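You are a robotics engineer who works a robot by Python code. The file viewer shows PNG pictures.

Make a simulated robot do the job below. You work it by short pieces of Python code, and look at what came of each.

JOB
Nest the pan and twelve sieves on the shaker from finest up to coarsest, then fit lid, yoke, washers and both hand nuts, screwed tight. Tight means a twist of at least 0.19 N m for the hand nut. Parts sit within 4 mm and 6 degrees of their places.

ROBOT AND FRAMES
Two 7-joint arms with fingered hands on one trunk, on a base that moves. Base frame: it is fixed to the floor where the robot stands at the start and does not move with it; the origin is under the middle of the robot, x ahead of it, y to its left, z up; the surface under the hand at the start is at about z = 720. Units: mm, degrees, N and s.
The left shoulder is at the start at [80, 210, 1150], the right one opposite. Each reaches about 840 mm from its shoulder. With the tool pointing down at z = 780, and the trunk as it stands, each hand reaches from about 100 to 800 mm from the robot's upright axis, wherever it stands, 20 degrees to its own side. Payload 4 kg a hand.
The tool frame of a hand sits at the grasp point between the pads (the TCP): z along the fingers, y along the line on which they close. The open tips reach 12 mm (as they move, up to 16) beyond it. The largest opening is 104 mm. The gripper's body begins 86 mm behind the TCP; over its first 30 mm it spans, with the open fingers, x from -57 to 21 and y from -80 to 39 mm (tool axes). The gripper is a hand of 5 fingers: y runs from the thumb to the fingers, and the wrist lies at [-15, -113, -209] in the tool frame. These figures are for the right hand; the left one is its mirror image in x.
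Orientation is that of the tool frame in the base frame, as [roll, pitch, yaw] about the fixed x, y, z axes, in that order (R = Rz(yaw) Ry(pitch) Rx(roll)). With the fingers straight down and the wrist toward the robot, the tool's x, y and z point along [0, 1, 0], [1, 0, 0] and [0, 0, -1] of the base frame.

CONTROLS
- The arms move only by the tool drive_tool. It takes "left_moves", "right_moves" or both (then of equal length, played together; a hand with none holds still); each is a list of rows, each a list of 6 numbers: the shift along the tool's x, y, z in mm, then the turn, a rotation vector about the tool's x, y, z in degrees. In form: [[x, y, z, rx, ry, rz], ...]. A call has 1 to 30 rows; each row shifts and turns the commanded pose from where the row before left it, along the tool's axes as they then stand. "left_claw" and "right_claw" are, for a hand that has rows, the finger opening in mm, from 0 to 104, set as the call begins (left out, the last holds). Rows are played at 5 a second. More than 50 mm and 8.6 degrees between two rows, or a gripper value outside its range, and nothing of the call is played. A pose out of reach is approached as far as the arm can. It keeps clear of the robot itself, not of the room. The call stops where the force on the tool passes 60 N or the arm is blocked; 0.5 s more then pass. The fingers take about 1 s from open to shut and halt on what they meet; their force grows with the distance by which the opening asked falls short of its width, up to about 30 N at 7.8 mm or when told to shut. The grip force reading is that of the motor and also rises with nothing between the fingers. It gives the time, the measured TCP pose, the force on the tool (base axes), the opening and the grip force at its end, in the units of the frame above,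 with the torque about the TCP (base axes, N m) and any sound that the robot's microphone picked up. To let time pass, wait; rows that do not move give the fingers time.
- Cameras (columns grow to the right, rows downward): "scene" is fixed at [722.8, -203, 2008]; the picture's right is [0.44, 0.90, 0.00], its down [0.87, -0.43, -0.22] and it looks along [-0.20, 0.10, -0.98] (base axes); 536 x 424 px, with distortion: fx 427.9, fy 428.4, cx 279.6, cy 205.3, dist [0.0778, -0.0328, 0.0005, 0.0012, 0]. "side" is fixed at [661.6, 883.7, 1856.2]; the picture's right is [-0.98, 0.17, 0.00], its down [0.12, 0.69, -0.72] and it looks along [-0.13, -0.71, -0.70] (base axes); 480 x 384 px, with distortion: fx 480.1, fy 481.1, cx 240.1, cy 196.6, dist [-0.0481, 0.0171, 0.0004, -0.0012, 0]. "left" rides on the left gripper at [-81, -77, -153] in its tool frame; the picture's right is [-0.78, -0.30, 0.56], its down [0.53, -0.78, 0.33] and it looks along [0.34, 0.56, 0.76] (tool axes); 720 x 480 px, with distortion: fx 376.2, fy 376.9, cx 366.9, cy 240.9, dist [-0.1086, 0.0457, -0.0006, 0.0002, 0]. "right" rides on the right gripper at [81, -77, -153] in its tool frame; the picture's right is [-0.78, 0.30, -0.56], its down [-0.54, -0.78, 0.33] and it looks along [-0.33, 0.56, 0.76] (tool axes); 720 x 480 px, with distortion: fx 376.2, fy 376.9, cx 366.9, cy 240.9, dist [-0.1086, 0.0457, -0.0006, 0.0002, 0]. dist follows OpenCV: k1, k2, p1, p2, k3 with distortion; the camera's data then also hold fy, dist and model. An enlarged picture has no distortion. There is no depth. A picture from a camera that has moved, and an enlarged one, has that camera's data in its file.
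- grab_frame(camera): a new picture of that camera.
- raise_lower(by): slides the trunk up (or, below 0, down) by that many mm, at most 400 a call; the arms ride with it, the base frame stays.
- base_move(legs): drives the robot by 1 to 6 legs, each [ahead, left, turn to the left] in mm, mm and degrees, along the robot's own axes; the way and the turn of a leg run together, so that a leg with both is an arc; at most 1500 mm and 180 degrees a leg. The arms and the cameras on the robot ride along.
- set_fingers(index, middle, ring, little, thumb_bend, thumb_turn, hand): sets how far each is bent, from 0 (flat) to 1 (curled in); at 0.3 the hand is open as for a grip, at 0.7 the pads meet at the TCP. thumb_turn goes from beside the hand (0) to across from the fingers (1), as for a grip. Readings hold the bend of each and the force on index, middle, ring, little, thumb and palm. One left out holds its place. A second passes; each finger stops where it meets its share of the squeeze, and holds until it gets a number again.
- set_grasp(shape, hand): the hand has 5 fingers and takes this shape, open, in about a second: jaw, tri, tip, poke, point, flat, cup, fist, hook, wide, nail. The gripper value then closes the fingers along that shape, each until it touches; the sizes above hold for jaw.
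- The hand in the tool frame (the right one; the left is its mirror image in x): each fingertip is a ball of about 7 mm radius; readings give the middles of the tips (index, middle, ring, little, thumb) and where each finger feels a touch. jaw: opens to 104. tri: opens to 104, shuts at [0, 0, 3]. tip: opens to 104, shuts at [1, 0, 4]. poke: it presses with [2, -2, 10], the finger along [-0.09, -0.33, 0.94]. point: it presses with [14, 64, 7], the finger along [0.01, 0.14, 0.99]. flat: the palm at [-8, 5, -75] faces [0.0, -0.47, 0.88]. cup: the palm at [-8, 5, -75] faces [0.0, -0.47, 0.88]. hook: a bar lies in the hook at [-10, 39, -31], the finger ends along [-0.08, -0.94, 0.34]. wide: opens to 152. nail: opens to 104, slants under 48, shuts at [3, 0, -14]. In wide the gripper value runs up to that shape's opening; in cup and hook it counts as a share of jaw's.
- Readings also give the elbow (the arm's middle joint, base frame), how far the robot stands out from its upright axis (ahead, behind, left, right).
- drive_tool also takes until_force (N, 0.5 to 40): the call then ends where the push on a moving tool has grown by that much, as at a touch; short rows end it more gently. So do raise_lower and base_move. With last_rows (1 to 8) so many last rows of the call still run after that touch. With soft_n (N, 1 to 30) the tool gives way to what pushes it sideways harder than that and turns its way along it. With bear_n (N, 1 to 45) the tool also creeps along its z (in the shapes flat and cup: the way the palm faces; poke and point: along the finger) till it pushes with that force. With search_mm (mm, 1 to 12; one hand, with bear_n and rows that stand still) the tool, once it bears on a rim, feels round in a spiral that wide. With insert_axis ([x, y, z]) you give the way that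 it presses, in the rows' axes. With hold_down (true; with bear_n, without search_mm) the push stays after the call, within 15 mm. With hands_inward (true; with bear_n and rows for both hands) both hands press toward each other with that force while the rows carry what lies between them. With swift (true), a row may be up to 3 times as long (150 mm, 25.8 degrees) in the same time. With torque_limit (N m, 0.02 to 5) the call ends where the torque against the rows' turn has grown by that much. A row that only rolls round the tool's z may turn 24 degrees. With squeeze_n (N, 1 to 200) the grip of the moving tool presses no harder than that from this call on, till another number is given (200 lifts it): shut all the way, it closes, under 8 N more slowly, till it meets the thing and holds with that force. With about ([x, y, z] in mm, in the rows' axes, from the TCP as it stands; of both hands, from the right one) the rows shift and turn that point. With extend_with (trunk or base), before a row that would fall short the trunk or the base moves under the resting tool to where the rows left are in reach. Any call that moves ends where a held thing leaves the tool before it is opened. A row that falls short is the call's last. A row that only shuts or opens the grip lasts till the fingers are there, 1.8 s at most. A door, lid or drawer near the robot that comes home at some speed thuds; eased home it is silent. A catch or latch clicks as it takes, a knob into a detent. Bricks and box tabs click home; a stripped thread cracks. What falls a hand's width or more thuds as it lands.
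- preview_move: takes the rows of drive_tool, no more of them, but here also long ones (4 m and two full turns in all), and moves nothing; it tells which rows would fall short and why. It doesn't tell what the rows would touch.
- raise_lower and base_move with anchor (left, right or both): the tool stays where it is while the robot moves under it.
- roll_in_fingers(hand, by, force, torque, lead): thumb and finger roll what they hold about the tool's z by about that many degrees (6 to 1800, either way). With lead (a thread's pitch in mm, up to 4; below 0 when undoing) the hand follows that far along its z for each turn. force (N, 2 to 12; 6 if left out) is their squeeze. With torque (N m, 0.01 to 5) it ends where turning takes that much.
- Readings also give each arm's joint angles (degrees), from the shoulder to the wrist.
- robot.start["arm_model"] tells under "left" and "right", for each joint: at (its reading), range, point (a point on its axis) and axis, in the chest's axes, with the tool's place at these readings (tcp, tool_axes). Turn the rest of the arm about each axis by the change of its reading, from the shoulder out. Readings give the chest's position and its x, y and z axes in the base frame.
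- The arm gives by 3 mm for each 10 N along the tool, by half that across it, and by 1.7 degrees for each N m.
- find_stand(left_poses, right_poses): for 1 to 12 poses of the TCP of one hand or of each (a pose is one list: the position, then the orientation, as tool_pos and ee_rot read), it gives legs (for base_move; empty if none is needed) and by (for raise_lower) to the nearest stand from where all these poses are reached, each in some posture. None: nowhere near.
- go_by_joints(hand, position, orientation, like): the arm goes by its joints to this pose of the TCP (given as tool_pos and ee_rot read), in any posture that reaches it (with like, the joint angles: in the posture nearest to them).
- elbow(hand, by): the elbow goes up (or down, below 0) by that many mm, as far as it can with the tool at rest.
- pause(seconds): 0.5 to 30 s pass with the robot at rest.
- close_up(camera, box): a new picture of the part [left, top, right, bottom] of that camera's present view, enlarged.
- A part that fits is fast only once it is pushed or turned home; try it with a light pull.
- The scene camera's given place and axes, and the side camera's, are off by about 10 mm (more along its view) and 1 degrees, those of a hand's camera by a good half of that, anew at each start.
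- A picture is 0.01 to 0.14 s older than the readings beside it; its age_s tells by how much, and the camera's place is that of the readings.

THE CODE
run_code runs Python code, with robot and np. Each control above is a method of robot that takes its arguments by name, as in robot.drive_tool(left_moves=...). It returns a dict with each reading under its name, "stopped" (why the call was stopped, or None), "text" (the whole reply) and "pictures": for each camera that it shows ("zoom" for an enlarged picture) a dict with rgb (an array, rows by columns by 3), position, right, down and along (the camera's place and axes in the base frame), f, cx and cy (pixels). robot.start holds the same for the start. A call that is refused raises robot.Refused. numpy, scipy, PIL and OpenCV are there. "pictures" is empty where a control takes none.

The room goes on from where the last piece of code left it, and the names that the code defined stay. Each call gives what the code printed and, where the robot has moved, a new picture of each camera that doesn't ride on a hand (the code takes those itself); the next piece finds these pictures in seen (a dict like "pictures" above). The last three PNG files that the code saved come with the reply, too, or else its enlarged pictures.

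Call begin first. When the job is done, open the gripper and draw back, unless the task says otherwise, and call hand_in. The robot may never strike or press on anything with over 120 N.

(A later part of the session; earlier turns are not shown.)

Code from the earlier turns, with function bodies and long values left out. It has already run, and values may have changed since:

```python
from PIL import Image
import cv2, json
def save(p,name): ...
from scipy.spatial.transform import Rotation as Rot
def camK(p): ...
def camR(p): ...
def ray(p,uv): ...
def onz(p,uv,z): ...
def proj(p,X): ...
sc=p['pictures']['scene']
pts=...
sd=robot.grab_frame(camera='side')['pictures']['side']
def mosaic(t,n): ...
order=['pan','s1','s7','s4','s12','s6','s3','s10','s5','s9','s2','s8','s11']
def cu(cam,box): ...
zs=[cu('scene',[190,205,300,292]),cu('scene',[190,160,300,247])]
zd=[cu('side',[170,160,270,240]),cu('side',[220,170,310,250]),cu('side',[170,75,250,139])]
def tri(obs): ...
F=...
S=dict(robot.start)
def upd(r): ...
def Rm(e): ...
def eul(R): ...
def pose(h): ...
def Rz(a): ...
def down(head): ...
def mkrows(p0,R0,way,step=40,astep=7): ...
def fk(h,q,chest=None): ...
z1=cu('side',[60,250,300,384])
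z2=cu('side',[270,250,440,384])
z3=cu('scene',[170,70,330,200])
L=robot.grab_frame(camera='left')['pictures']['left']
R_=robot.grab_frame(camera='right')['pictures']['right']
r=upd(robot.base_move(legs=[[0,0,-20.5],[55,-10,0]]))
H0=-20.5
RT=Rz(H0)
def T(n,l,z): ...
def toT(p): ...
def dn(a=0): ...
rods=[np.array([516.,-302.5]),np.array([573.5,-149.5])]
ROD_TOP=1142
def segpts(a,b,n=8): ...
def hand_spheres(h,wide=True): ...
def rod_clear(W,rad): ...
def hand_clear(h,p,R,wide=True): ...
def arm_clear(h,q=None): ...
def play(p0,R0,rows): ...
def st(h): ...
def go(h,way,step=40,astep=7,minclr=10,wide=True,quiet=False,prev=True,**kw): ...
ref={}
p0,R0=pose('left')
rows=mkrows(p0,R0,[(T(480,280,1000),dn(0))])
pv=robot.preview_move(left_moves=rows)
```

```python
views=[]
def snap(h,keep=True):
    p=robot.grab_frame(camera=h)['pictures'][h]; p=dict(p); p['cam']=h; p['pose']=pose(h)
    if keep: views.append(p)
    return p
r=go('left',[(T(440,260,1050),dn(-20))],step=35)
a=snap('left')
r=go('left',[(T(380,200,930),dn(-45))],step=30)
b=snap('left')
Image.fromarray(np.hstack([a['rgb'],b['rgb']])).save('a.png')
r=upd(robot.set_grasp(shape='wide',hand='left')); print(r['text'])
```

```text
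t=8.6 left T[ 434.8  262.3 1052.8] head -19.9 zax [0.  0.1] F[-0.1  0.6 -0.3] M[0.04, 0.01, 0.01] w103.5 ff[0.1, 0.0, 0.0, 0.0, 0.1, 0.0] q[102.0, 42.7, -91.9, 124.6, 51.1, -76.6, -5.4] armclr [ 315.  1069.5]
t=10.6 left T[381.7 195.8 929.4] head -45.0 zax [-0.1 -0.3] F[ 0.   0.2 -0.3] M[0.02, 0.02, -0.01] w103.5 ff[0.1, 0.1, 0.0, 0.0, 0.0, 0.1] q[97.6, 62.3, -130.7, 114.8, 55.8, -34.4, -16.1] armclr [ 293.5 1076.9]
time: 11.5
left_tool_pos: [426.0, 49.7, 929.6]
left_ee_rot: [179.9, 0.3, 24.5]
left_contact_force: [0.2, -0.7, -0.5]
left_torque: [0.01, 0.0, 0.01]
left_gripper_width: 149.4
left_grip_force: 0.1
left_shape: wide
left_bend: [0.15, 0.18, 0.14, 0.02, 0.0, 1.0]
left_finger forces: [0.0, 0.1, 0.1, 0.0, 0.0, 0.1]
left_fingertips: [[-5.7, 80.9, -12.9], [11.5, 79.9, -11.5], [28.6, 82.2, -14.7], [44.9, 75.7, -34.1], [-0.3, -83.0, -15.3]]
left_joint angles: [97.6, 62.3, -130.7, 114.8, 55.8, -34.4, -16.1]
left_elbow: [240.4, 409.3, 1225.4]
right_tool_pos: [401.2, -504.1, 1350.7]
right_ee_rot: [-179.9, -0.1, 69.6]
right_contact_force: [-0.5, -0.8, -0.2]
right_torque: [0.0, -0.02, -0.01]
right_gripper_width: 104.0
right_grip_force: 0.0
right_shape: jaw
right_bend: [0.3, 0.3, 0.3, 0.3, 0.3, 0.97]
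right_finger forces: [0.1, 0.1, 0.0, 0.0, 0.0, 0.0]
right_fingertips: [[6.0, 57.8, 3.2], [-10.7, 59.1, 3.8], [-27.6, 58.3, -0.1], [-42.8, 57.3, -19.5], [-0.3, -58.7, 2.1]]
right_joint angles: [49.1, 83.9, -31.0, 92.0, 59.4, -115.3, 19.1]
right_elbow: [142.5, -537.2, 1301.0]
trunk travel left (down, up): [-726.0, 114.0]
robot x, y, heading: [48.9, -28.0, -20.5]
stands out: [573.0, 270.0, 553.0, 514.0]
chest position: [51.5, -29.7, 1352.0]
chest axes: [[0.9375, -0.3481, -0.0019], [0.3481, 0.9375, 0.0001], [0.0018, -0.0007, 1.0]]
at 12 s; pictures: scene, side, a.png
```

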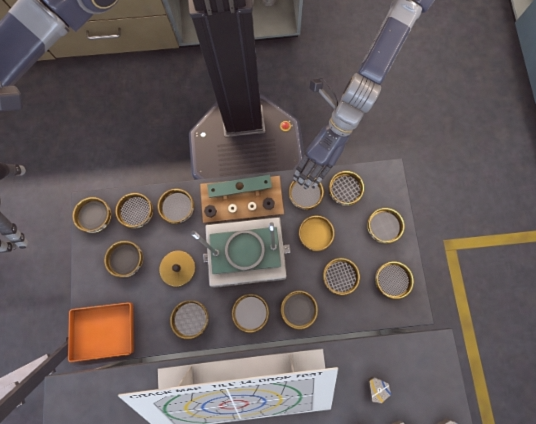

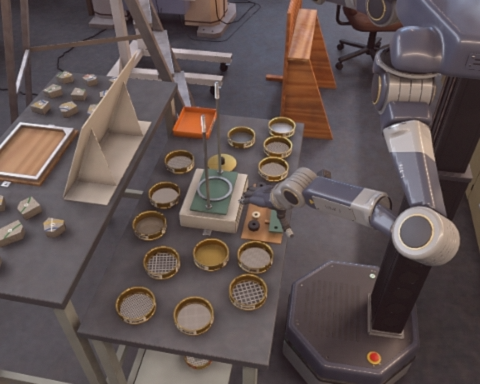

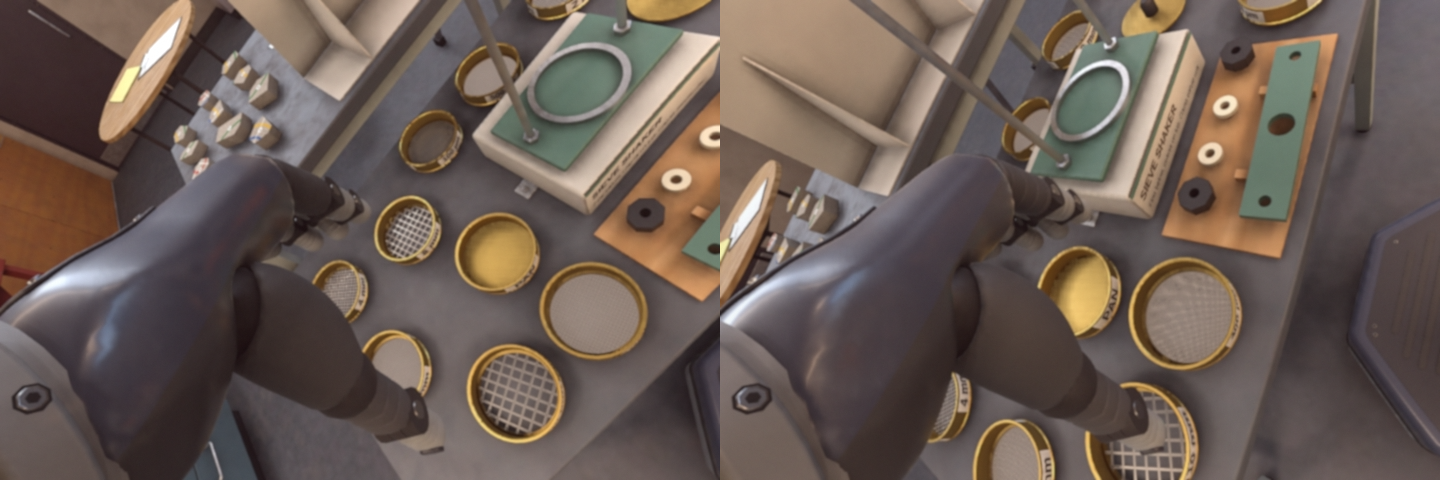

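```python
def zoom(h,box,keep=False):
    p=dict(cu(h,box)); p['cam']=h
    if h in('left','right'): p['pose']=pose(h)
    if keep: views.append(p)
    return p
za=zoom('left',[330,50,580,230]); 
zb=zoom('left',[400,230,560,390]); print(za['rgb'].shape,zb['rgb'].shape)
Image.fromarray(np.hstack([np.rot90(za['rgb'],-1)[:480],zb['rgb']])).save('b.png')
r=go('left',[(T(400,60,960),dn(0))],step=30); c=snap('left')
r=go('left',[(T(420,330,960),dn(-10))],step=35); d=snap('left')
r=go('right',[(T(440,-330,1050),dn(20))],step=35); e=snap('right')
r=go('right',[(T(380,-230,930),dn(45))],step=30); f=snap('right')
Image.fromarray(mosaic([x['rgb'] for x in(c,d,e,f)],2)).save('a.png')
```

```text
(482, 720, 3) (482, 720, 3)
Traceback (most recent call last):
  File "code11", line 9, in <module>
    Image.fromarray(np.hstack([np.rot90(za['rgb'],-1)[:480],zb['rgb']])).save('b.png')
                    ~~~~~~~~~^^^^^^^^^^^^^^^^^^^^^^^^^^^^^^^^^^^^^^^^^^
ValueError: all the input array dimensions except for the concatenation axis must match exactly, but along dimension 0, the array at index 0 has size 480 and the array at index 1 has size 482
at 12 s; pictures: 062_zoom.png, 063_zoom.png
```

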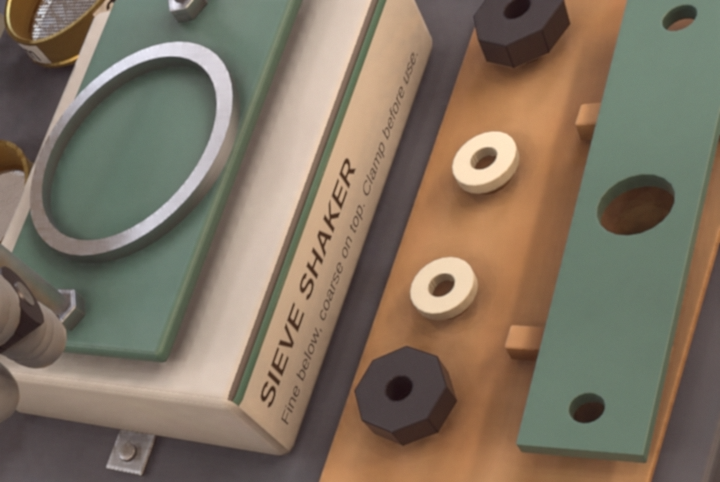

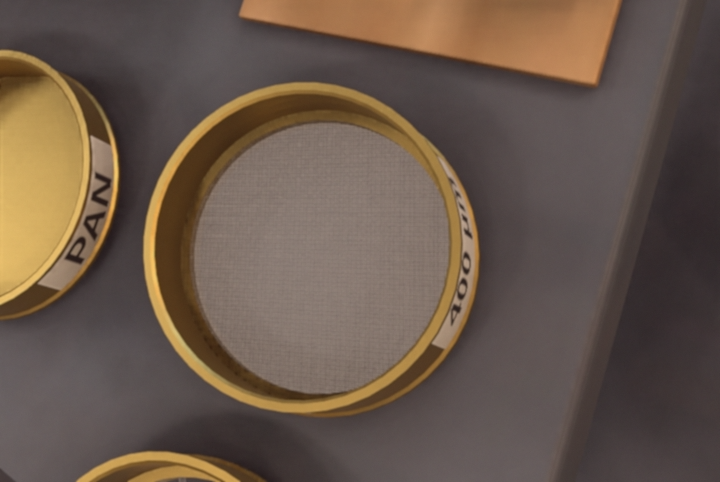

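```python
def mosaic(t,n):
    t=[x['rgb'] if isinstance(x,dict) else x for x in t]
    H=max(x.shape[0] for x in t);W=max(x.shape[1] for x in t)
    t=[np.pad(x,((0,H-x.shape[0]),(0,W-x.shape[1]),(0,0))) for x in t]
    while len(t)%n: t.append(np.zeros_like(t[0]))
    return np.vstack([np.hstack(t[i:i+n]) for i in range(0,len(t),n)])
def show(t,n=2,name='a.png'): Image.fromarray(mosaic(t,n)).save(name)
r=go('left',[(T(400,60,960),dn(0))],step=30); upd(robot.pause(seconds=1)); c=snap('left')
r=go('left',[(T(420,330,960),dn(-10))],step=35); upd(robot.pause(seconds=1));d=snap('left')
r=go('right',[(T(440,-330,1050),dn(20))],step=35); upd(robot.pause(seconds=1));e=snap('right')
r=go('right',[(T(380,-230,930),dn(45))],step=30); upd(robot.pause(seconds=1));f=snap('right')
show([c,d,e,f])
print(st('left'));print(st('right'))
```

```text
t=13.6 left T[400.6  64.6 958.4] head -0.0 zax [0.2 0.3] F[-0.2  0.2  0.2] M[-0.01, 0.02, -0.03] w151.3 ff[0.0, 0.0, 0.0, 0.0, 0.1, 0.0] q[85.6, 20.4, -136.8, 120.0, -16.5, -83.0, 54.4] armclr [ 240.7 1012.2]
t=16.6 left T[420.9 328.2 958.5] head -9.9 zax [ 0.  -0.5] F[-0.6  0.2 -0.5] M[-0.01, 0.01, 0.0] w151.3 ff[0.0, 0.0, 0.0, 0.1, 0.1, 0.0] q[95.5, 83.1, -130.8, 112.5, 37.4, -22.7, 39.3] armclr [ 348.1 1106.1]
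t=20.5 right T[ 439.5 -329.4 1053.8] head 19.9 zax [-0.1 -0.3] F[ 0.4 -0.3  0.2] M[0.01, 0.01, 0.0] w104.0 ff[0.1, 0.0, 0.1, 0.1, 0.1, 0.0] q[93.7, 22.6, -63.6, 118.4, 46.0, -94.4, -28.6] armclr [ 329.2 1009.1]
t=23.6 right T[ 379.3 -230.9  928.5] head 45.0 zax [0.3 0. ] F[-0.5  0.2  0.2] M[-0.02, -0.01, 0.06] w104.0 ff[0.1, 0.0, 0.0, 0.0, 0.1, 0.1] q[83.6, -20.2, -40.1, 114.2, 24.7, -97.6, -86.6] armclr [ 290.7 1012.6]
t=24.6 left T[419.1 328.8 958.6] head -9.9 zax [-0.1 -0.3] F[0.8 0.8 0.4] M[-0.01, 0.03, -0.01] w151.3 ff[0.1, 0.1, 0.0, 0.0, 0.1, 0.0] q[95.4, 82.9, -130.8, 112.5, 37.2, -22.9, 39.4] armclr [ 347.1 1106.4]
t=24.6 right T[ 379.5 -230.8  928.5] head 44.9 zax [ 0.3 -0. ] F[ 0.7  0.2 -0.3] M[-0.02, 0.01, 0.0] w104.0 ff[0.0, 0.0, 0.0, 0.1, 0.0, 0.0] q[83.6, -20.1, -40.1, 114.2, 24.7, -97.6, -86.5] armclr [ 290.9 1012.4]
at 25 s; pictures: scene, side, a.png
```

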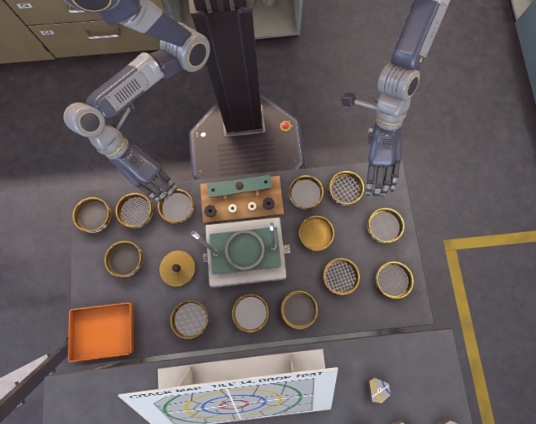

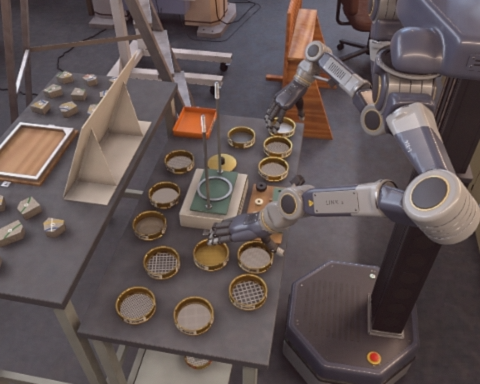

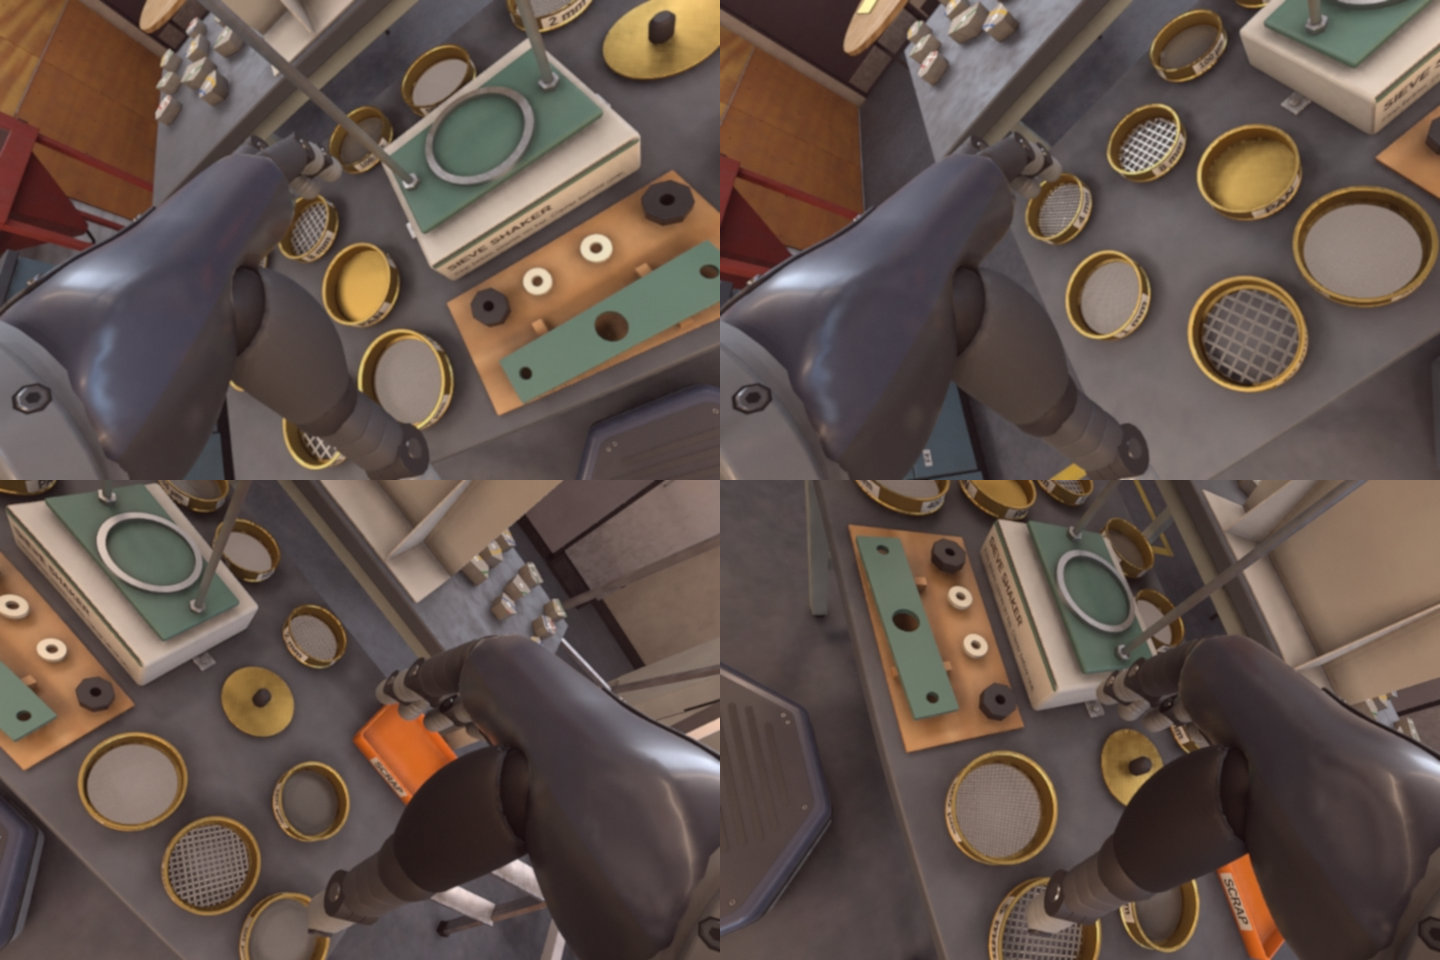

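```python
from scipy.optimize import least_squares
CAL={c:np.zeros(6) for c in('scene','side','left','right')}
def cal(p,C=None):
    C=CAL if C is None else C
    c=C[p['cam']]; q=dict(p); Rc=camR(p)
    U,_,Vt=np.linalg.svd(Rc); Rc=U@Vt
    R2=Rc@Rot.from_rotvec(np.radians(c[3:])).as_matrix()
    q['position']=np.array(p['position'],float)+Rc@c[:3]; q['right'],q['down'],q['along']=R2.T
    return q
def tag(p,c): p['cam']=c; return p
tag(sc,'scene');tag(sd,'side')
for z in zs+list(ref.values()): tag(z,'scene')
for z in zd: tag(z,'side')
va,vb,vc,vd,ve,vf=views[:6]
O=[]
def add(p,d,du=0,dv=0,w=1):
    for k,(u,v) in d.items(): O.append((p,k,np.array([u-du,v-dv],float),w))
add(va,dict(pan=(498,253),s12=(594,311),s11=(514,394),s8=(407,229),s7=(430,140),ring=(578,83),nutL=(646,213),wL=(676,179),hexL=(531,135)))
add(vb,dict(s12=(1184,313),nutL=(1196,196),wL=(1210,153),wR=(1225,105),nutR=(1237,52),yL=(1265,201),yC=(1281,124),yR=(1295,56),ring=(1091,100)),720)
add(vc,dict(ring=(481,134),nutL=(489,306),wL=(537,281),wR=(597,248),nutR=(667,200),yL=(526,373),yC=(611,326),yR=(709,271),pan=(360,284),s12=(405,379)))
add(vd,dict(pan=(1249,170),s12=(1365,245),s11=(1247,333),s10=(1105,294),s8=(1146,142),s7=(1188,44),s9=(1058,207)),720)
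add(ve,dict(ring=(149,551),wL=(12,605),wR=(52,649),nutR=(95,692),yR=(24,716),s3=(132,781),s2=(212,864),s4=(312,800),s5=(315,635)),0,480)
add(vf,dict(ring=(1096,590),nutL=(948,555),wL=(960,597),wR=(975,645),nutR=(998,701),yL=(882,549),yC=(905,620),yR=(932,697),s3=(1003,808)),720,480)
add(sc,{k:v for k,v in pts.items() if k not in('yoke','lid','ring')})
add(sd,dict(s1=(281,126),s2=(277,145),s3=(273,166),s4=(241,136),s5=(179,160),s6=(164,193),s7=(150,223),s8=(161,260),s9=(135,303),s10=(193,314),s11=(247,290),s12=(255,256),pan=(210,253)))
tag(R0_:=dict(F['ring'][2][0]),'right')
for k,o in F.items():
    for p_,uv in o:
        if 'cam' not in p_: p_['cam']='right'
        O.append((p_,k,np.array(uv,float),0.6 if p_['cam']!='right' else 1))
keys=sorted({o[1] for o in O}); X0={k:tri([(o[0],o[2]) for o in O if o[1]==k])[0] for k in keys}
cams=list(CAL)
def unpack(x): return {c:x[6*i:6*i+6] for i,c in enumerate(cams)},{k:x[24+3*i:27+3*i] for i,k in enumerate(keys)}
def res(x):
    C,X=unpack(x); cache={}; out=[]
    for p_,k,uv,w in O:
        if id(p_) not in cache: cache[id(p_)]=cal(p_,C)
        out+=list((proj(cache[id(p_)],X[k])-uv)*w)
    for c in cams: out+=list(C[c]/(np.array([10,10,15,1,1,1.])*(0.5 if c in('left','right') else 1)))
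    return np.array(out)
x0=np.r_[np.zeros(24),np.concatenate([X0[k] for k in keys])]
sol=least_squares(res,x0,loss='soft_l1'); C,X=unpack(sol.x); CAL.update(C)
np.set_printoptions(precision=2)
print(C, np.sqrt(np.mean(sol.fun**2)))
for k in keys: print(k,toT(X[k]))
```

```text
{'scene': array([-9.3 ,  7.62, -5.51,  0.84,  0.19,  0.47]), 'side': array([ 6.22, -2.9 ,  5.52, -0.24,  0.11,  0.04]), 'left': array([-2.39,  2.63,  1.95, -0.21, -1.03, -0.06]), 'right': array([ 3.37,  1.78,  3.11, -0.42, -0.16,  0.12])} 0.6373596541429476
hexL [584.58  55.84 803.5 ]
hexR [ 583.22 -108.16  802.93]
nutL [443.04  55.37 746.94]
nutR [ 446.67 -122.94  747.67]
pan [549.13 188.12 743.23]
ring [582.55 -25.75 803.27]
rodL_top [ 583.97   56.31 1136.14]
rodR_top [ 583.03 -107.29 1136.09]
s1 [ 418.57 -474.24  746.28]
s10 [549.01 398.77 746.51]
s11 [418.25 298.64 747.53]
s12 [418.   172.97 742.39]
s2 [ 418.67 -350.79  744.65]
s3 [ 415.48 -225.72  748.09]
s4 [ 561.   -383.89  746.  ]
s5 [ 754.1  -204.14  744.31]
s6 [757.94 -30.24 746.66]
s7 [763.73 109.48 744.61]
s8 [683.76 243.39 744.85]
s9 [710.96 395.1  744.64]
wL [444.59   4.52 739.97]
wR [444.47 -55.59 739.32]
yC [377.94 -27.02 746.54]
yL [373.74  54.61 746.64]
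yR [ 382.6  -109.08  745.92]
at 25 s; pictures: none, as the robot has not moved
```

```python
from scipy.ndimage import map_coordinates, gaussian_filter1d
def score(p,kind):
    key='_s'+kind
    if key not in p:
        I=p['rgb'].astype(float)
        p[key]={'brass':I[...,0]-I[...,2],'green':I[...,1]-I[...,0],'lum':I.mean(2)}[kind]
    return p[key]
def circ(c,r,a): return np.c_[c[0]+r*np.cos(a),c[1]+r*np.sin(a),np.full(len(a),c[2])]
def edges(p,c,r,kind,sign,wmm=2.0,N=72,thr=None,angs=None):
    # sign=+1: score rises outward
    q=cal(p); a=np.linspace(0,2*np.pi,N,endpoint=False) if angs is None else angs
    if (np.array(c)-q['position'])@q['along']<50: return np.zeros((0,2))
    d=(np.array(c)-q['position']); 
    if d@q['along']/np.linalg.norm(d)<0.62: return np.zeros((0,2))
    Sx=score(p,kind); H,W=Sx.shape
    u0=proj(q,circ(c,r,a)); u1=proj(q,circ(c,r+1,a)); ut=proj(q,circ(c,r,a+0.01))-u0
    nrm=np.c_[ut[:,1],-ut[:,0]]; nrm/=np.linalg.norm(nrm,axis=1)[:,None]
    s_=((u1-u0)*nrm).sum(1); nrm*=np.sign(s_)[:,None]; s_=abs(s_)
    out=[];gs=[]
    for i in range(len(a)):
        w=max(wmm*s_[i],1.6); t=np.arange(-w-2,w+2.01,0.25); P_=u0[i]+t[:,None]*nrm[i]
        if P_.min()<1 or P_[:,0].max()>W-2 or P_[:,1].max()>H-2: continue
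        v=map_coordinates(Sx,[P_[:,1],P_[:,0]],order=1); g=sign*gaussian_filter1d(v,2.5,order=1)*4
        j=8+np.argmax(g[8:-8])
        if j<=8 or j>=len(g)-9: continue
        if g[j]<(thr or {'brass':8,'green':3,'lum':5}[kind]): continue
        dj=0.5*(g[j-1]-g[j+1])/(g[j-1]-2*g[j]+g[j+1]+1e-9)
        out.append(u0[i]+(t[j]+0.25*dj)*nrm[i])
    return np.array(out).reshape(-1,2)
def cres(q,uv,c,r):
    P_=onz(q,uv,c[2]).reshape(-1,3); return np.linalg.norm(P_[:,:2]-c[:2],axis=1)-r
def draw(p,circles,scale=1):
    q=cal(p); I=cv2.resize(p['rgb'],None,fx=scale,fy=scale,interpolation=cv2.INTER_CUBIC)
    for c,r in circles:
        d=(np.array(c)-q['position'])
        if d@q['along']/np.linalg.norm(d)<0.55: continue
        for u in proj(q,circ(c,r,np.linspace(0,2*np.pi,48,endpoint=False))):
            u=(u+0.5)*scale-0.5
            if abs(u).max()<5000: cv2.circle(I,(int(round(u[0])),int(round(u[1]))),1,(255,0,255),-1)
    return I
sv=order[:]
sdz={}
for k in sv+['ring','yC']:
    u,v=proj(cal(sd),X[k]); sdz[k]=zoom('side',[u-40,v-32,u+40,v+32])
scz={k:zoom('scene',[u-45,v-35,u+45,v+36]) for k in['ring','yC'] for u,v in[proj(cal(sc),X[k])]}
cs=[(X[k]*[1,1,0]+[0,0,745],r) for k in sv for r in(52,48)]+[(X['ring'],55),(X['ring'],47.5)]
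show([draw(p_,cs) for p_ in(ref['s7'],ref['s1'],scz['ring'],sdz['s9'],sdz['s1'],sdz['s11'])],3)
```

```text
at 25 s; pictures: a.png
```

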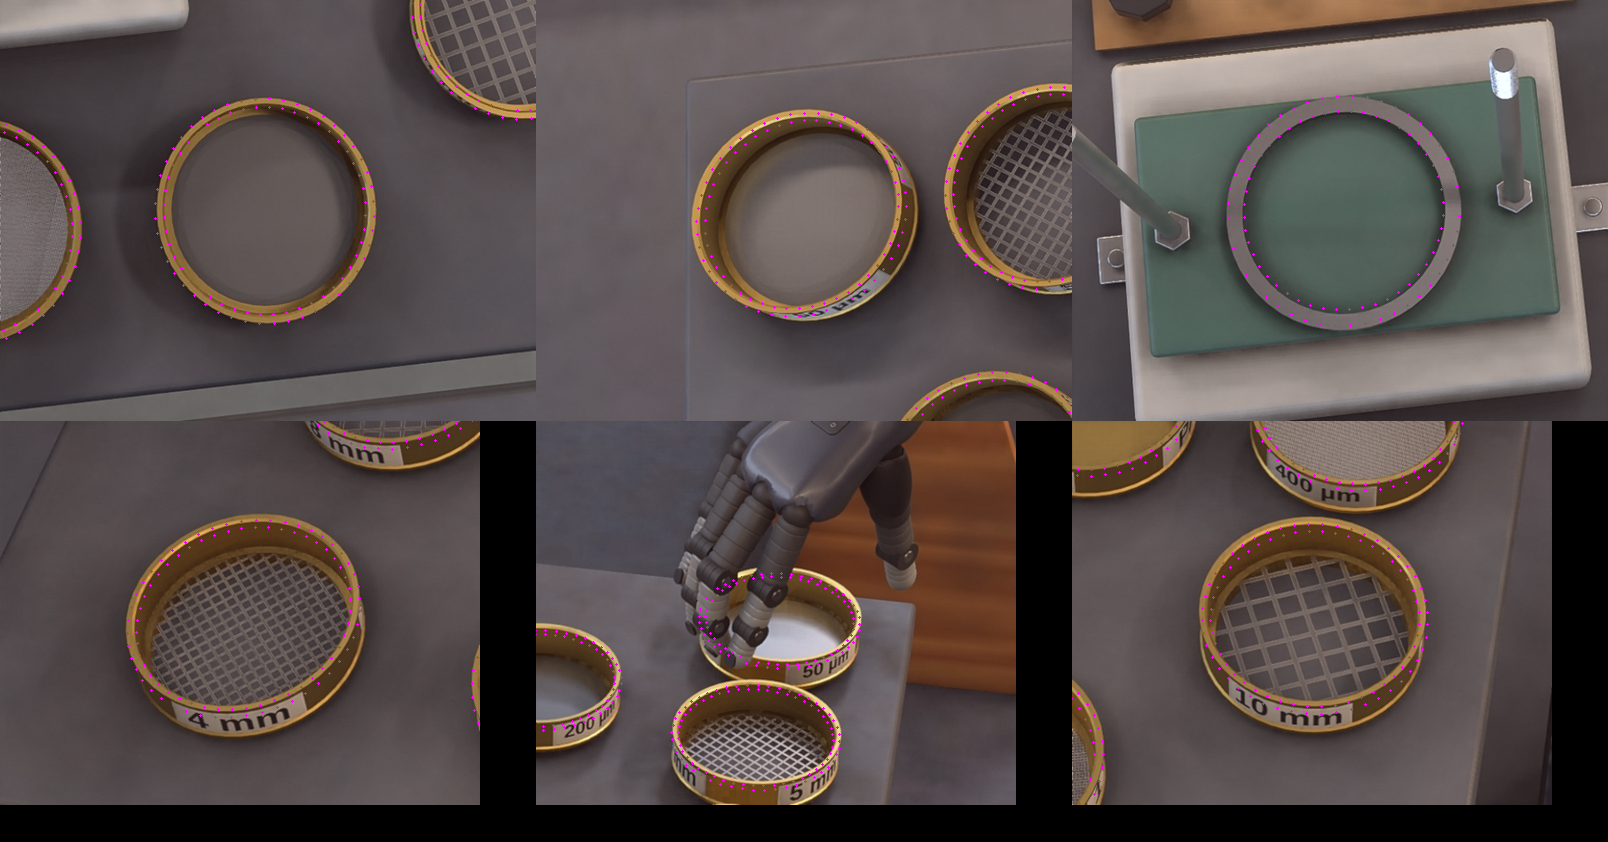

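```python
G={k:X[k][:2].copy() for k in sv+['ring','yL','yR','yC']}
G['lid']=onz(cal(ref['lid']),(265,622-421),728)[:2]
Pm=dict(zs=749.,Ro=52.,Ri=48.5,zr=803.,rRo=55.,rRi=48.,zy=746.5,yr=6.,yR_=12.,zl=728.,lR=52.)
def feats(G,Pm):
    f={}
    for k in sv:
        f[k+'o']=(np.r_[G[k],Pm['zs']],Pm['Ro'],'brass',-1); f[k+'i']=(np.r_[G[k],Pm['zs']],Pm['Ri'],'brass',1)
    f['ringo']=(np.r_[G['ring'],Pm['zr']],Pm['rRo'],'green',1); f['ringi']=(np.r_[G['ring'],Pm['zr']],Pm['rRi'],'green',-1)
    for k in('yL','yR'): f[k]=(np.r_[G[k],Pm['zy']],Pm['yr'],'green',1)
    f['yC']=(np.r_[G['yC'],Pm['zy']],Pm['yR_'],'green',1)
    f['lid']=(np.r_[G['lid'],Pm['zl']],Pm['lR'],'brass',-1)
    return f
def getobs(w):
    f=feats(G,Pm); obs=[]
    pairs=[(v,list(f)) for v in views]
    for k in sv:
        pairs+=[(ref[k],[k+'o',k+'i']),(sdz[k],[k+'o',k+'i'])]
    for D in(scz,sdz): pairs+=[(D['ring'],['ringo','ringi']),(D['yC'],['yL','yR','yC'])]
    pairs+=[(ref['lid'],['lid'])]
    for v,ks in pairs:
        L_=[];q=cal(v)
        for k in ks:
            c,r_,kind,sg=f[k]; a=np.linspace(0,2*np.pi,72 if r_>20 else 24,endpoint=False)
            d=c[:2]-q['position'][:2]; d/=np.linalg.norm(d); far=np.cos(a)*d[0]+np.sin(a)*d[1]
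            if k.endswith('o') or k=='lid': a=a[far>-0.15]
            elif k.endswith('i'):
                if k=='pani': continue
                a=a[far<0.15]
            e=edges(v,c,r_,kind,sg,w,angs=a)
            if len(e)>=0.5*len(a): L_.append((k,e))
        if L_: obs.append((v,L_))
    return obs
gk=list(G);pk=list(Pm)
def unp(x):
    C={c:x[6*i:6*i+6] for i,c in enumerate(cams)}; o=24
    G_={k:x[o+2*i:o+2*i+2] for i,k in enumerate(gk)}; o+=2*len(gk)
    P_={k:x[o+i] for i,k in enumerate(pk)}; o+=len(pk)
    return C,G_,P_,x[o:].reshape(-1,6)
def res2(x,obs):
    C,G_,P_,V=unp(x); f=feats(G_,P_); out=[]
    for v,L_ in obs:
        vi=[i for i,w_ in enumerate(views) if w_ is v]
        q=cal(v,{v['cam']:C[v['cam']]+(V[vi[0]] if vi else 0)})
        for k,e in L_: out.append(cres(q,e,f[k][0],f[k][1])/0.5)
    for c in cams: out.append(3*C[c]/(np.array([10,10,15,1,1,1.])*(0.5 if c in('left','right') else 1)))
    out.append((3*V/np.array([.5,.5,.5,.1,.1,.1])).ravel())
    return np.concatenate(out)
V=np.zeros((len(views),6))
for w in(4,2.5,1.5):
    obs=getobs(w)
    x0=np.r_[np.concatenate([CAL[c] for c in cams]),np.concatenate([G[k] for k in gk]),[Pm[k] for k in pk],V.ravel()]
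    sol=least_squares(res2,x0,args=(obs,),loss='cauchy',max_nfev=15,x_scale='jac'); C,G,Pm,V=unp(sol.x); CAL.update(C)
    print(w,len(sol.fun),np.median(abs(sol.fun))*0.5,{k:round(float(v),1) for k,v in Pm.items()})
print(CAL);print(V)
for k in gk: print(k,toT(np.r_[G[k],0])[:2])
cs=[(c,r_) for c,r_,_,_ in feats(G,Pm).values()]
show([draw(p_,cs) for p_ in(ref['s7'],ref['s1'],scz['ring'],sdz['s9'],sdz['ring'],sdz['s11'])],3)
```

```text
4 3083 0.18640897940223766 {'zs': 749.6, 'Ro': 52.2, 'Ri': 48.5, 'zr': 803.1, 'rRo': 56.2, 'rRi': 47.9, 'zy': 743.8, 'yr': 4.8, 'yR_': 11.9, 'zl': 729.3, 'lR': 52.0}
2.5 3897 0.18166663344566558 {'zs': 751.4, 'Ro': 52.1, 'Ri': 48.5, 'zr': 804.3, 'rRo': 56.1, 'rRi': 47.7, 'zy': 745.0, 'yr': 4.7, 'yR_': 11.9, 'zl': 730.7, 'lR': 51.9}
1.5 4166 0.18295492426258164 {'zs': 751.4, 'Ro': 52.0, 'Ri': 48.5, 'zr': 804.2, 'rRo': 56.1, 'rRi': 47.8, 'zy': 744.8, 'yr': 4.8, 'yR_': 11.9, 'zl': 730.8, 'lR': 51.9}
{'scene': array([-11.3 ,   4.97,  -6.8 ,   0.8 ,   0.22,   0.55]), 'side': array([ 6.72, -0.22,  8.28, -0.08,  0.16,  0.17]), 'left': array([-1.88,  2.24,  2.89, -0.36, -0.5 ,  0.02]), 'right': array([  1.01, -10.31,   3.29,  -0.04,  -0.13,   0.17])}
[[-0.12 -0.07  1.03 -0.01 -0.03 -0.12]
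 [ 0.06 -2.18  0.7  -0.06 -0.13  0.03]
 [-0.62  0.08 -0.01  0.01  0.01 -0.03]
 [ 0.06  0.01 -0.06  0.05  0.02  0.01]
 [-0.08 12.69 -0.   -0.61 -0.03  0.  ]
 [ 0.1  13.89  0.01 -0.41  0.02  0.  ]]
pan [548.03 187.34]
s1 [ 415.56 -475.58]
s7 [761.95 108.26]
s4 [ 559.16 -385.85]
s12 [418.22 172.78]
s6 [755.29 -31.31]
s3 [ 416.61 -226.03]
s10 [547.59 396.78]
s5 [ 752.45 -205.69]
s9 [709.07 393.51]
s2 [ 416.19 -350.76]
s8 [682.63 242.16]
s11 [418.75 297.42]
ring [582.17 -27.27]
yL [372.5   52.75]
yR [ 380.65 -110.35]
yC [376.65 -28.86]
lid [ 603.57 -235.44]
at 25 s; pictures: a.png
```

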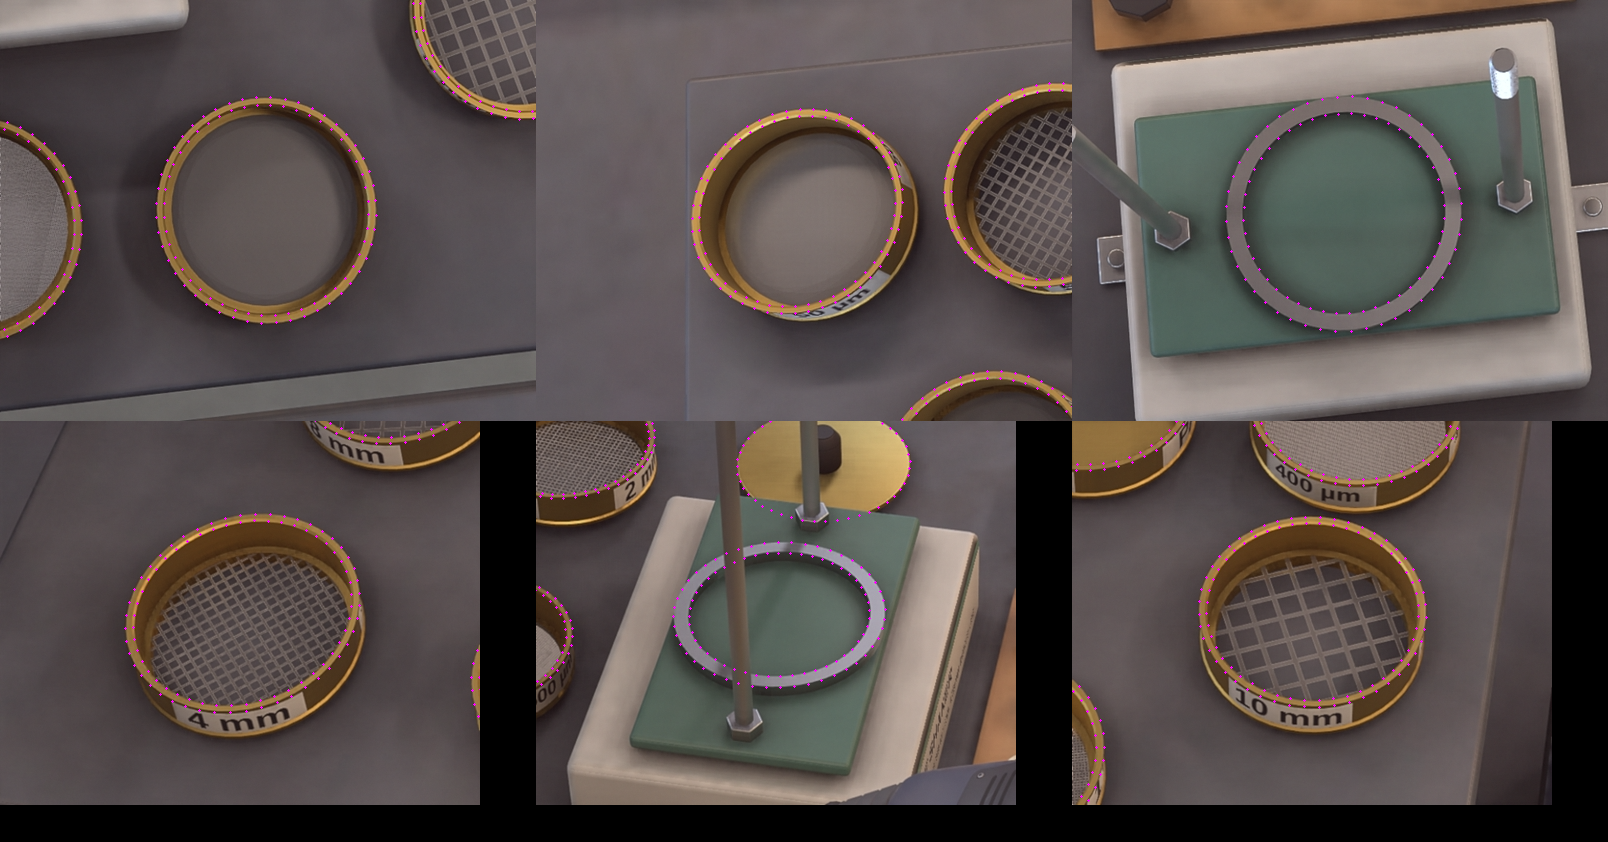

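```python
r=go('right',[(T(420,-300,960),dn(10))],step=30)
r=upd(robot.elbow(hand='right',by=200)); print(r['text'][:200]); print(st('right'),S['right_elbow'])
upd(robot.pause(seconds=1)); g1=snap('right')
r=go('right',[(T(400,-120,900),dn(0))],step=30); upd(robot.pause(seconds=1)); g2=snap('right')
r=go('right',[(T(480,-330,900),dn(-20))],step=30); upd(robot.pause(seconds=1)); g3=snap('right')
r=go('right',[(T(600,-330,900),dn(65))],step=30); upd(robot.pause(seconds=1)); g4=snap('right')
r=go('left',[(T(600,290,900),dn(-65))],step=30); upd(robot.pause(seconds=1)); g5=snap('left')
r=go('left',[(T(480,250,880),dn(20))],step=30); upd(robot.pause(seconds=1)); g6=snap('left')
show([g1,g2,g3,g4,g5,g6])
```

```text
t=26.1 right T[ 420.54 -300.98  960.2 ] head 10.2 zax [-0.1  0.1] F[ 0.01 -0.32 -0.6 ] M[0.0, -0.02, -0.03] w104.0 ff[0.0, 0.1, 0.0, 0.1, 0.0, 0.0] q[86.9, -14.3, -44.9, 117.5, 19.7, -85.1, -52.7] armclr [ 298.44 1002.64]
time: 29.5
left_tool_pos: [507.6, 160.7, 959.0]
left_ee_rot: [179.9, 0.3, 59.6]
left_contact_force: [0.8, 1.0, -0.1]
left_torque: [0.0, -0.01, -0.01]
left_gripper_width: 151.3
left_grip_force: 0.1
lef
t=29.5 right T[ 420.88 -300.75  959.7 ] head 10.4 zax [-0.2  0.2] F[ 0.02  0.22 -0.4 ] M[-0.03, -0.03, -0.01] w104.0 ff[0.0, 0.0, 0.1, 0.1, 0.2, 0.0] q[-43.2, -25.1, 59.8, 117.5, 34.4, -68.2, -19.8] armclr [ 299.21 1021.04] [-82.6, -289.6, 1083.1]
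t=32.4 right T[ 400.26 -120.24  902.3 ] head -0.1 zax [-0.1 -0.2] F[-0.48 -0.71  0.7 ] M[-0.03, 0.01, -0.01] w104.0 ff[0.0, 0.0, 0.1, 0.0, 0.0, 0.0] q[-35.6, -21.2, 4.3, 113.5, -19.7, -61.6, 36.8] armclr [ 237.82 1016.99]
t=36.0 right T[ 479.64 -328.    898.3 ] head -20.3 zax [-0.2  0.3] F[-0.08 -0.35  0.4 ] M[0.0, 0.0, 0.04] w104.0 ff[0.0, 0.0, 0.0, 0.0, 0.0, 0.0] q[-23.4, -7.3, 39.4, 101.8, 1.4, -59.5, 6.0] armclr [232.28 993.66]
t=40.2 right T[ 601.41 -329.02  899.3 ] head 65.2 zax [0.2 0.1] F[ 0.67 -0.07  0.2 ] M[0.02, -0.02, 0.06] w104.0 ff[0.0, 0.1, 0.1, 0.0, 0.0, 0.0] q[13.3, 43.9, 35.0, 44.7, 12.8, -92.2, -103.8] armclr [ 212.26 1045.67]
t=43.6 left T[600.49 290.49 901.6 ] head -65.1 zax [0.  0.2] F[-0.47 -0.18 -0.4 ] M[0.03, -0.01, -0.04] w151.3 ff[0.0, 0.0, 0.0, 0.0, 0.0, 0.1] q[41.8, 82.2, -141.4, 49.7, -4.9, 44.0, 75.4] armclr [ 271.41 1050.51]
t=47.6 left T[480.51 249.9  879.1 ] head 20.1 zax [ 0.3 -0.5] F[ 0.33  0.55 -0.2 ] M[0.01, 0.01, 0.0] w151.3 ff[0.1, 0.0, 0.0, 0.0, 0.0, 0.0] q[65.9, 63.6, -132.4, 101.5, 6.4, -58.5, 100.5] armclr [ 210.81 1026.59]
at 49 s; pictures: scene, side, a.png
```

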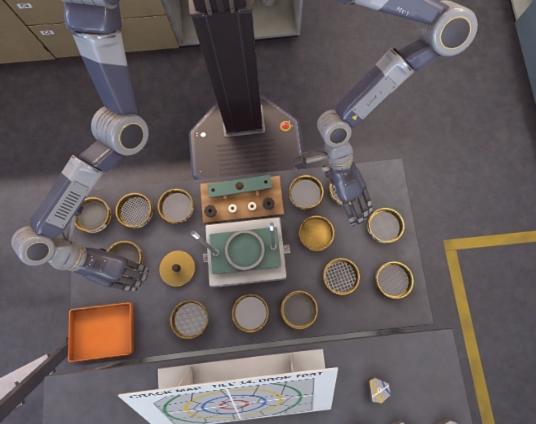

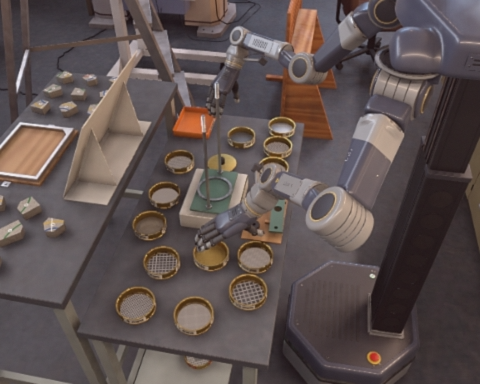

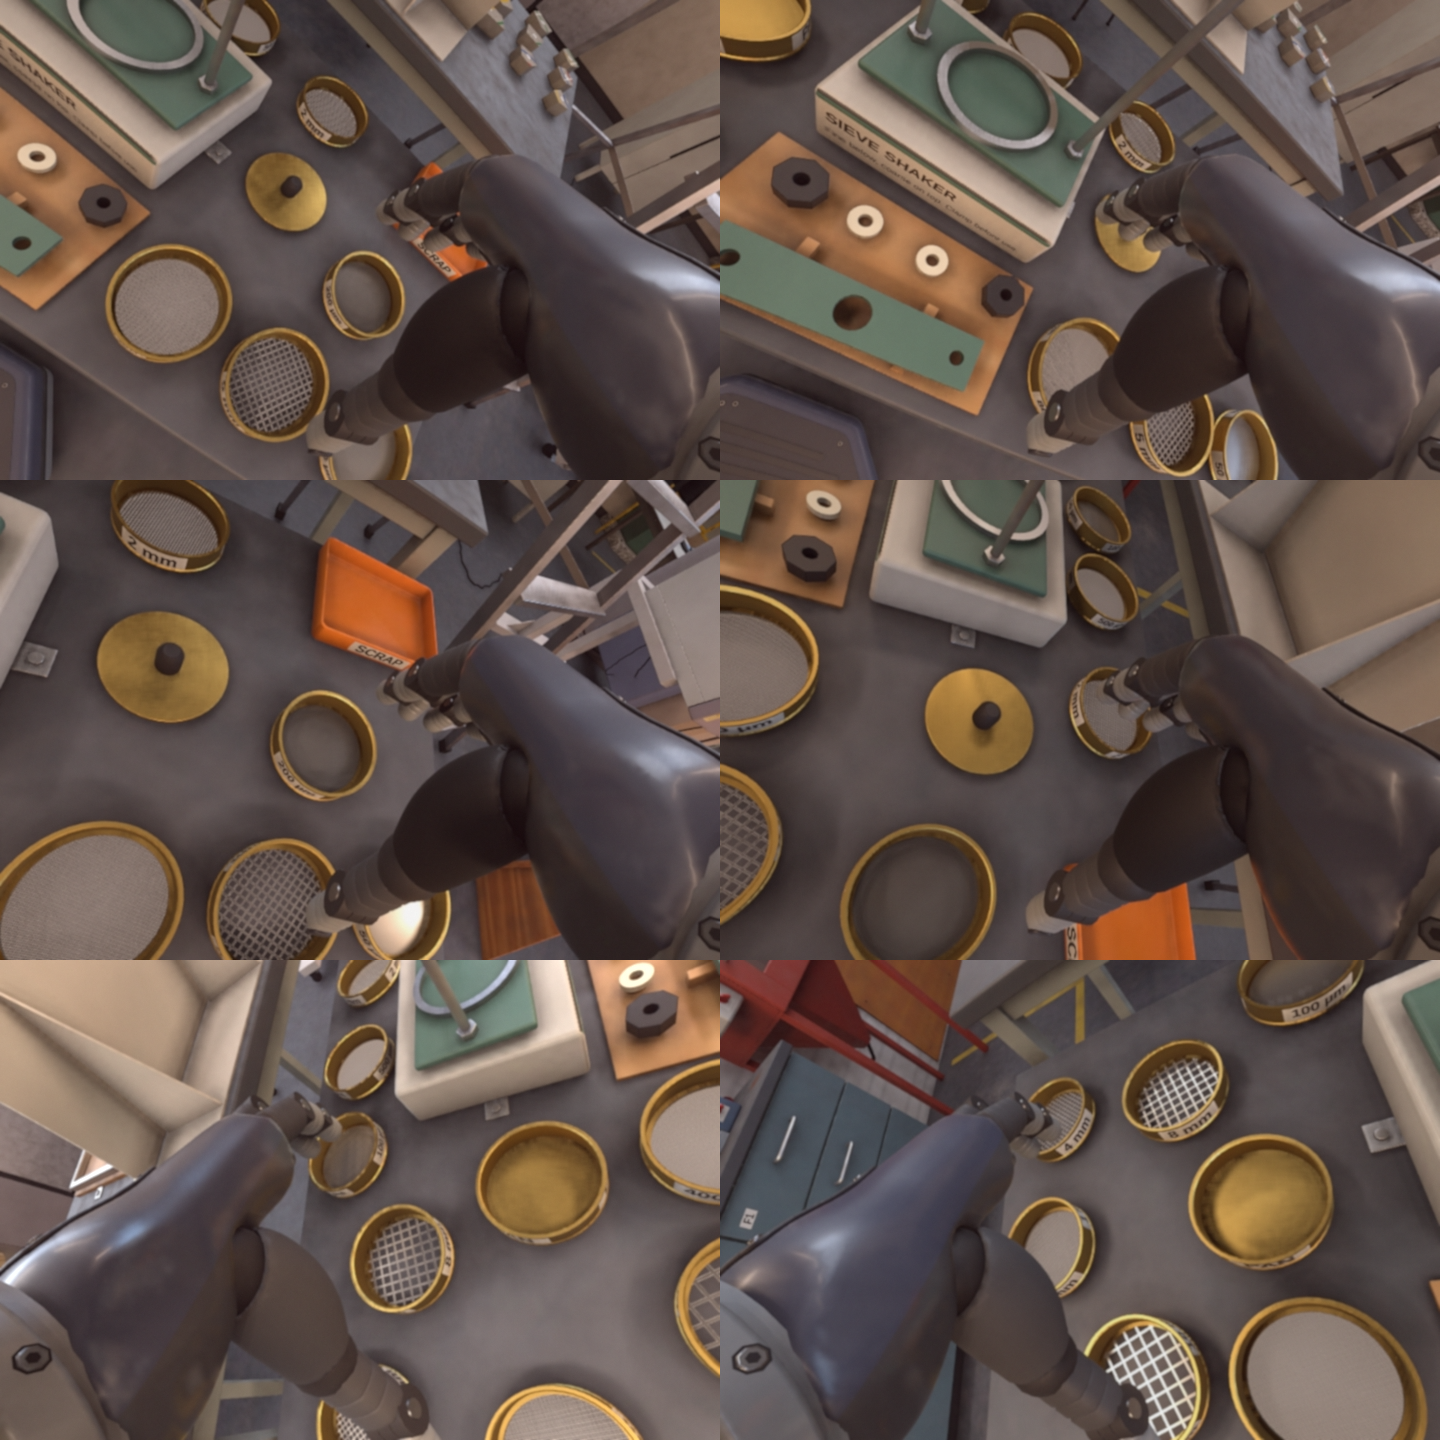

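```python
def res2(x,obs):
    C,G_,P_,V=unp(x); f=feats(G_,P_); out=[]
    for v,L_ in obs:
        vi=[i for i,w_ in enumerate(views) if w_ is v]
        q=cal(v,{v['cam']:C[v['cam']]+(V[vi[0]] if vi else 0)})
        for k,e in L_:
            r_=cres(q,e,f[k][0],f[k][1])/0.5; out.append(np.sign(r_)*np.sqrt(np.log1p(r_**2)))
    for c in cams: out.append(3*C[c]/(np.array([10,10,15,1,1,1.])*(0.5 if c in('left','right') else 1)))
    out.append((3*V/np.array([.5,.5,.5,.1,.1,.1])).ravel())
    return np.concatenate(out)
CAL['right']=CAL['right']+V[4:6].mean(0)
V=np.zeros((len(views),6))
for w in(3,2,1.5):
    obs=getobs(w)
    x0=np.r_[np.concatenate([CAL[c] for c in cams]),np.concatenate([G[k] for k in gk]),[Pm[k] for k in pk],V.ravel()]
    sol=least_squares(res2,x0,args=(obs,),max_nfev=12,x_scale='jac'); C,G,Pm,V=unp(sol.x); CAL.update(C)
    print(w,len(sol.fun),np.median(abs(sol.fun))*0.5,{k:round(float(v),1) for k,v in Pm.items()})
print(CAL);print(V)
for k in gk: print(k,toT(np.r_[G[k],0])[:2])
for k in['rodL_top','rodR_top','hexL','hexR','nutL','nutR','wL','wR']:
    X[k],e=tri([(cal(o[0]),o[2]) for o in O if o[1]==k]); print(k,toT(X[k]),e)
```

```text
3 5377 0.2007969177657679 {'zs': 750.7, 'Ro': 52.2, 'Ri': 48.5, 'zr': 803.8, 'rRo': 56.3, 'rRi': 47.8, 'zy': 744.2, 'yr': 4.8, 'yR_': 12.0, 'zl': 730.2, 'lR': 52.0}
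2 5883 0.19819603413208647 {'zs': 750.5, 'Ro': 52.2, 'Ri': 48.4, 'zr': 803.6, 'rRo': 56.3, 'rRi': 47.8, 'zy': 744.1, 'yr': 4.8, 'yR_': 12.0, 'zl': 730.1, 'lR': 52.0}
1.5 5858 0.19669498062180513 {'zs': 750.5, 'Ro': 52.2, 'Ri': 48.5, 'zr': 803.6, 'rRo': 56.3, 'rRi': 47.8, 'zy': 744.1, 'yr': 4.8, 'yR_': 12.0, 'zl': 730.1, 'lR': 52.0}
{'scene': array([-6.33,  5.68, -9.18,  0.75,  0.18,  0.54]), 'side': array([ 3.47,  2.21,  3.29, -0.09,  0.17,  0.14]), 'left': array([-5.55,  3.3 ,  4.81, -0.38, -0.51,  0.01]), 'right': array([ 1.77, -0.01,  4.3 , -0.5 , -0.22,  0.2 ])}
[[-0.13  0.15  0.35 -0.07 -0.04 -0.07]
 [ 0.2   0.17 -0.33 -0.05 -0.04  0.03]
 [-0.19 -0.21  0.29  0.04 -0.   -0.02]
 [ 0.02  0.09 -0.06  0.01  0.01  0.03]
 [-0.33 -0.17  0.05 -0.07 -0.08  0.01]
 [ 0.09  0.06  0.32  0.02  0.04 -0.01]
 [ 0.    0.34 -0.11 -0.05  0.01  0.06]
 [ 0.14  0.07  0.07  0.03  0.02 -0.04]
 [ 0.24 -0.38 -0.14  0.07  0.07  0.02]
 [-0.12  0.09 -0.16 -0.02 -0.06 -0.04]
 [-0.09 -0.26 -0.18  0.03 -0.02 -0.01]
 [ 0.14  0.08 -0.04  0.03  0.07  0.04]]
pan [550.42 191.49]
s1 [ 417.7  -472.97]
s7 [764.75 112.35]
s4 [ 561.64 -382.91]
s12 [420.3  176.79]
s6 [758.14 -27.49]
s3 [ 418.77 -222.82]
s10 [549.91 401.29]
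s5 [ 755.16 -202.27]
s9 [711.67 398.18]
s2 [ 418.32 -347.86]
s8 [685.16 246.52]
s11 [420.79 301.67]
ring [584.64 -23.52]
yL [374.47  56.59]
yR [ 382.54 -106.83]
yC [378.55 -25.18]
lid [ 606.1  -232.19]
rodL_top [ 584.32   58.5  1135.63] [0.7, 0.3, 0.5]
rodR_top [ 583.01 -104.99 1136.36] [0.4, 0.8, 0.4]
hexL [584.79  57.81 802.53] [1.0, 0.4, 0.3, 0.7]
hexR [ 583.51 -105.98  803.39] [0.1, 0.6, 0.6]
nutL [442.84  57.25 745.58] [1.1, 2.3, 0.4, 1.2, 0.7, 2.3]
nutR [ 446.43 -121.02  746.88] [1.2, 0.2, 1.3, 1.5, 0.2, 1.8, 0.2]
wL [444.43   6.39 739.07] [0.9, 0.3, 0.8, 1.1, 0.6, 0.4, 0.5, 0.4]
wR [444.42 -53.52 738.35] [0.9, 1.6, 1.3, 0.6, 0.6, 0.5, 0.4]
at 49 s; pictures: none, as the robot has not moved
```

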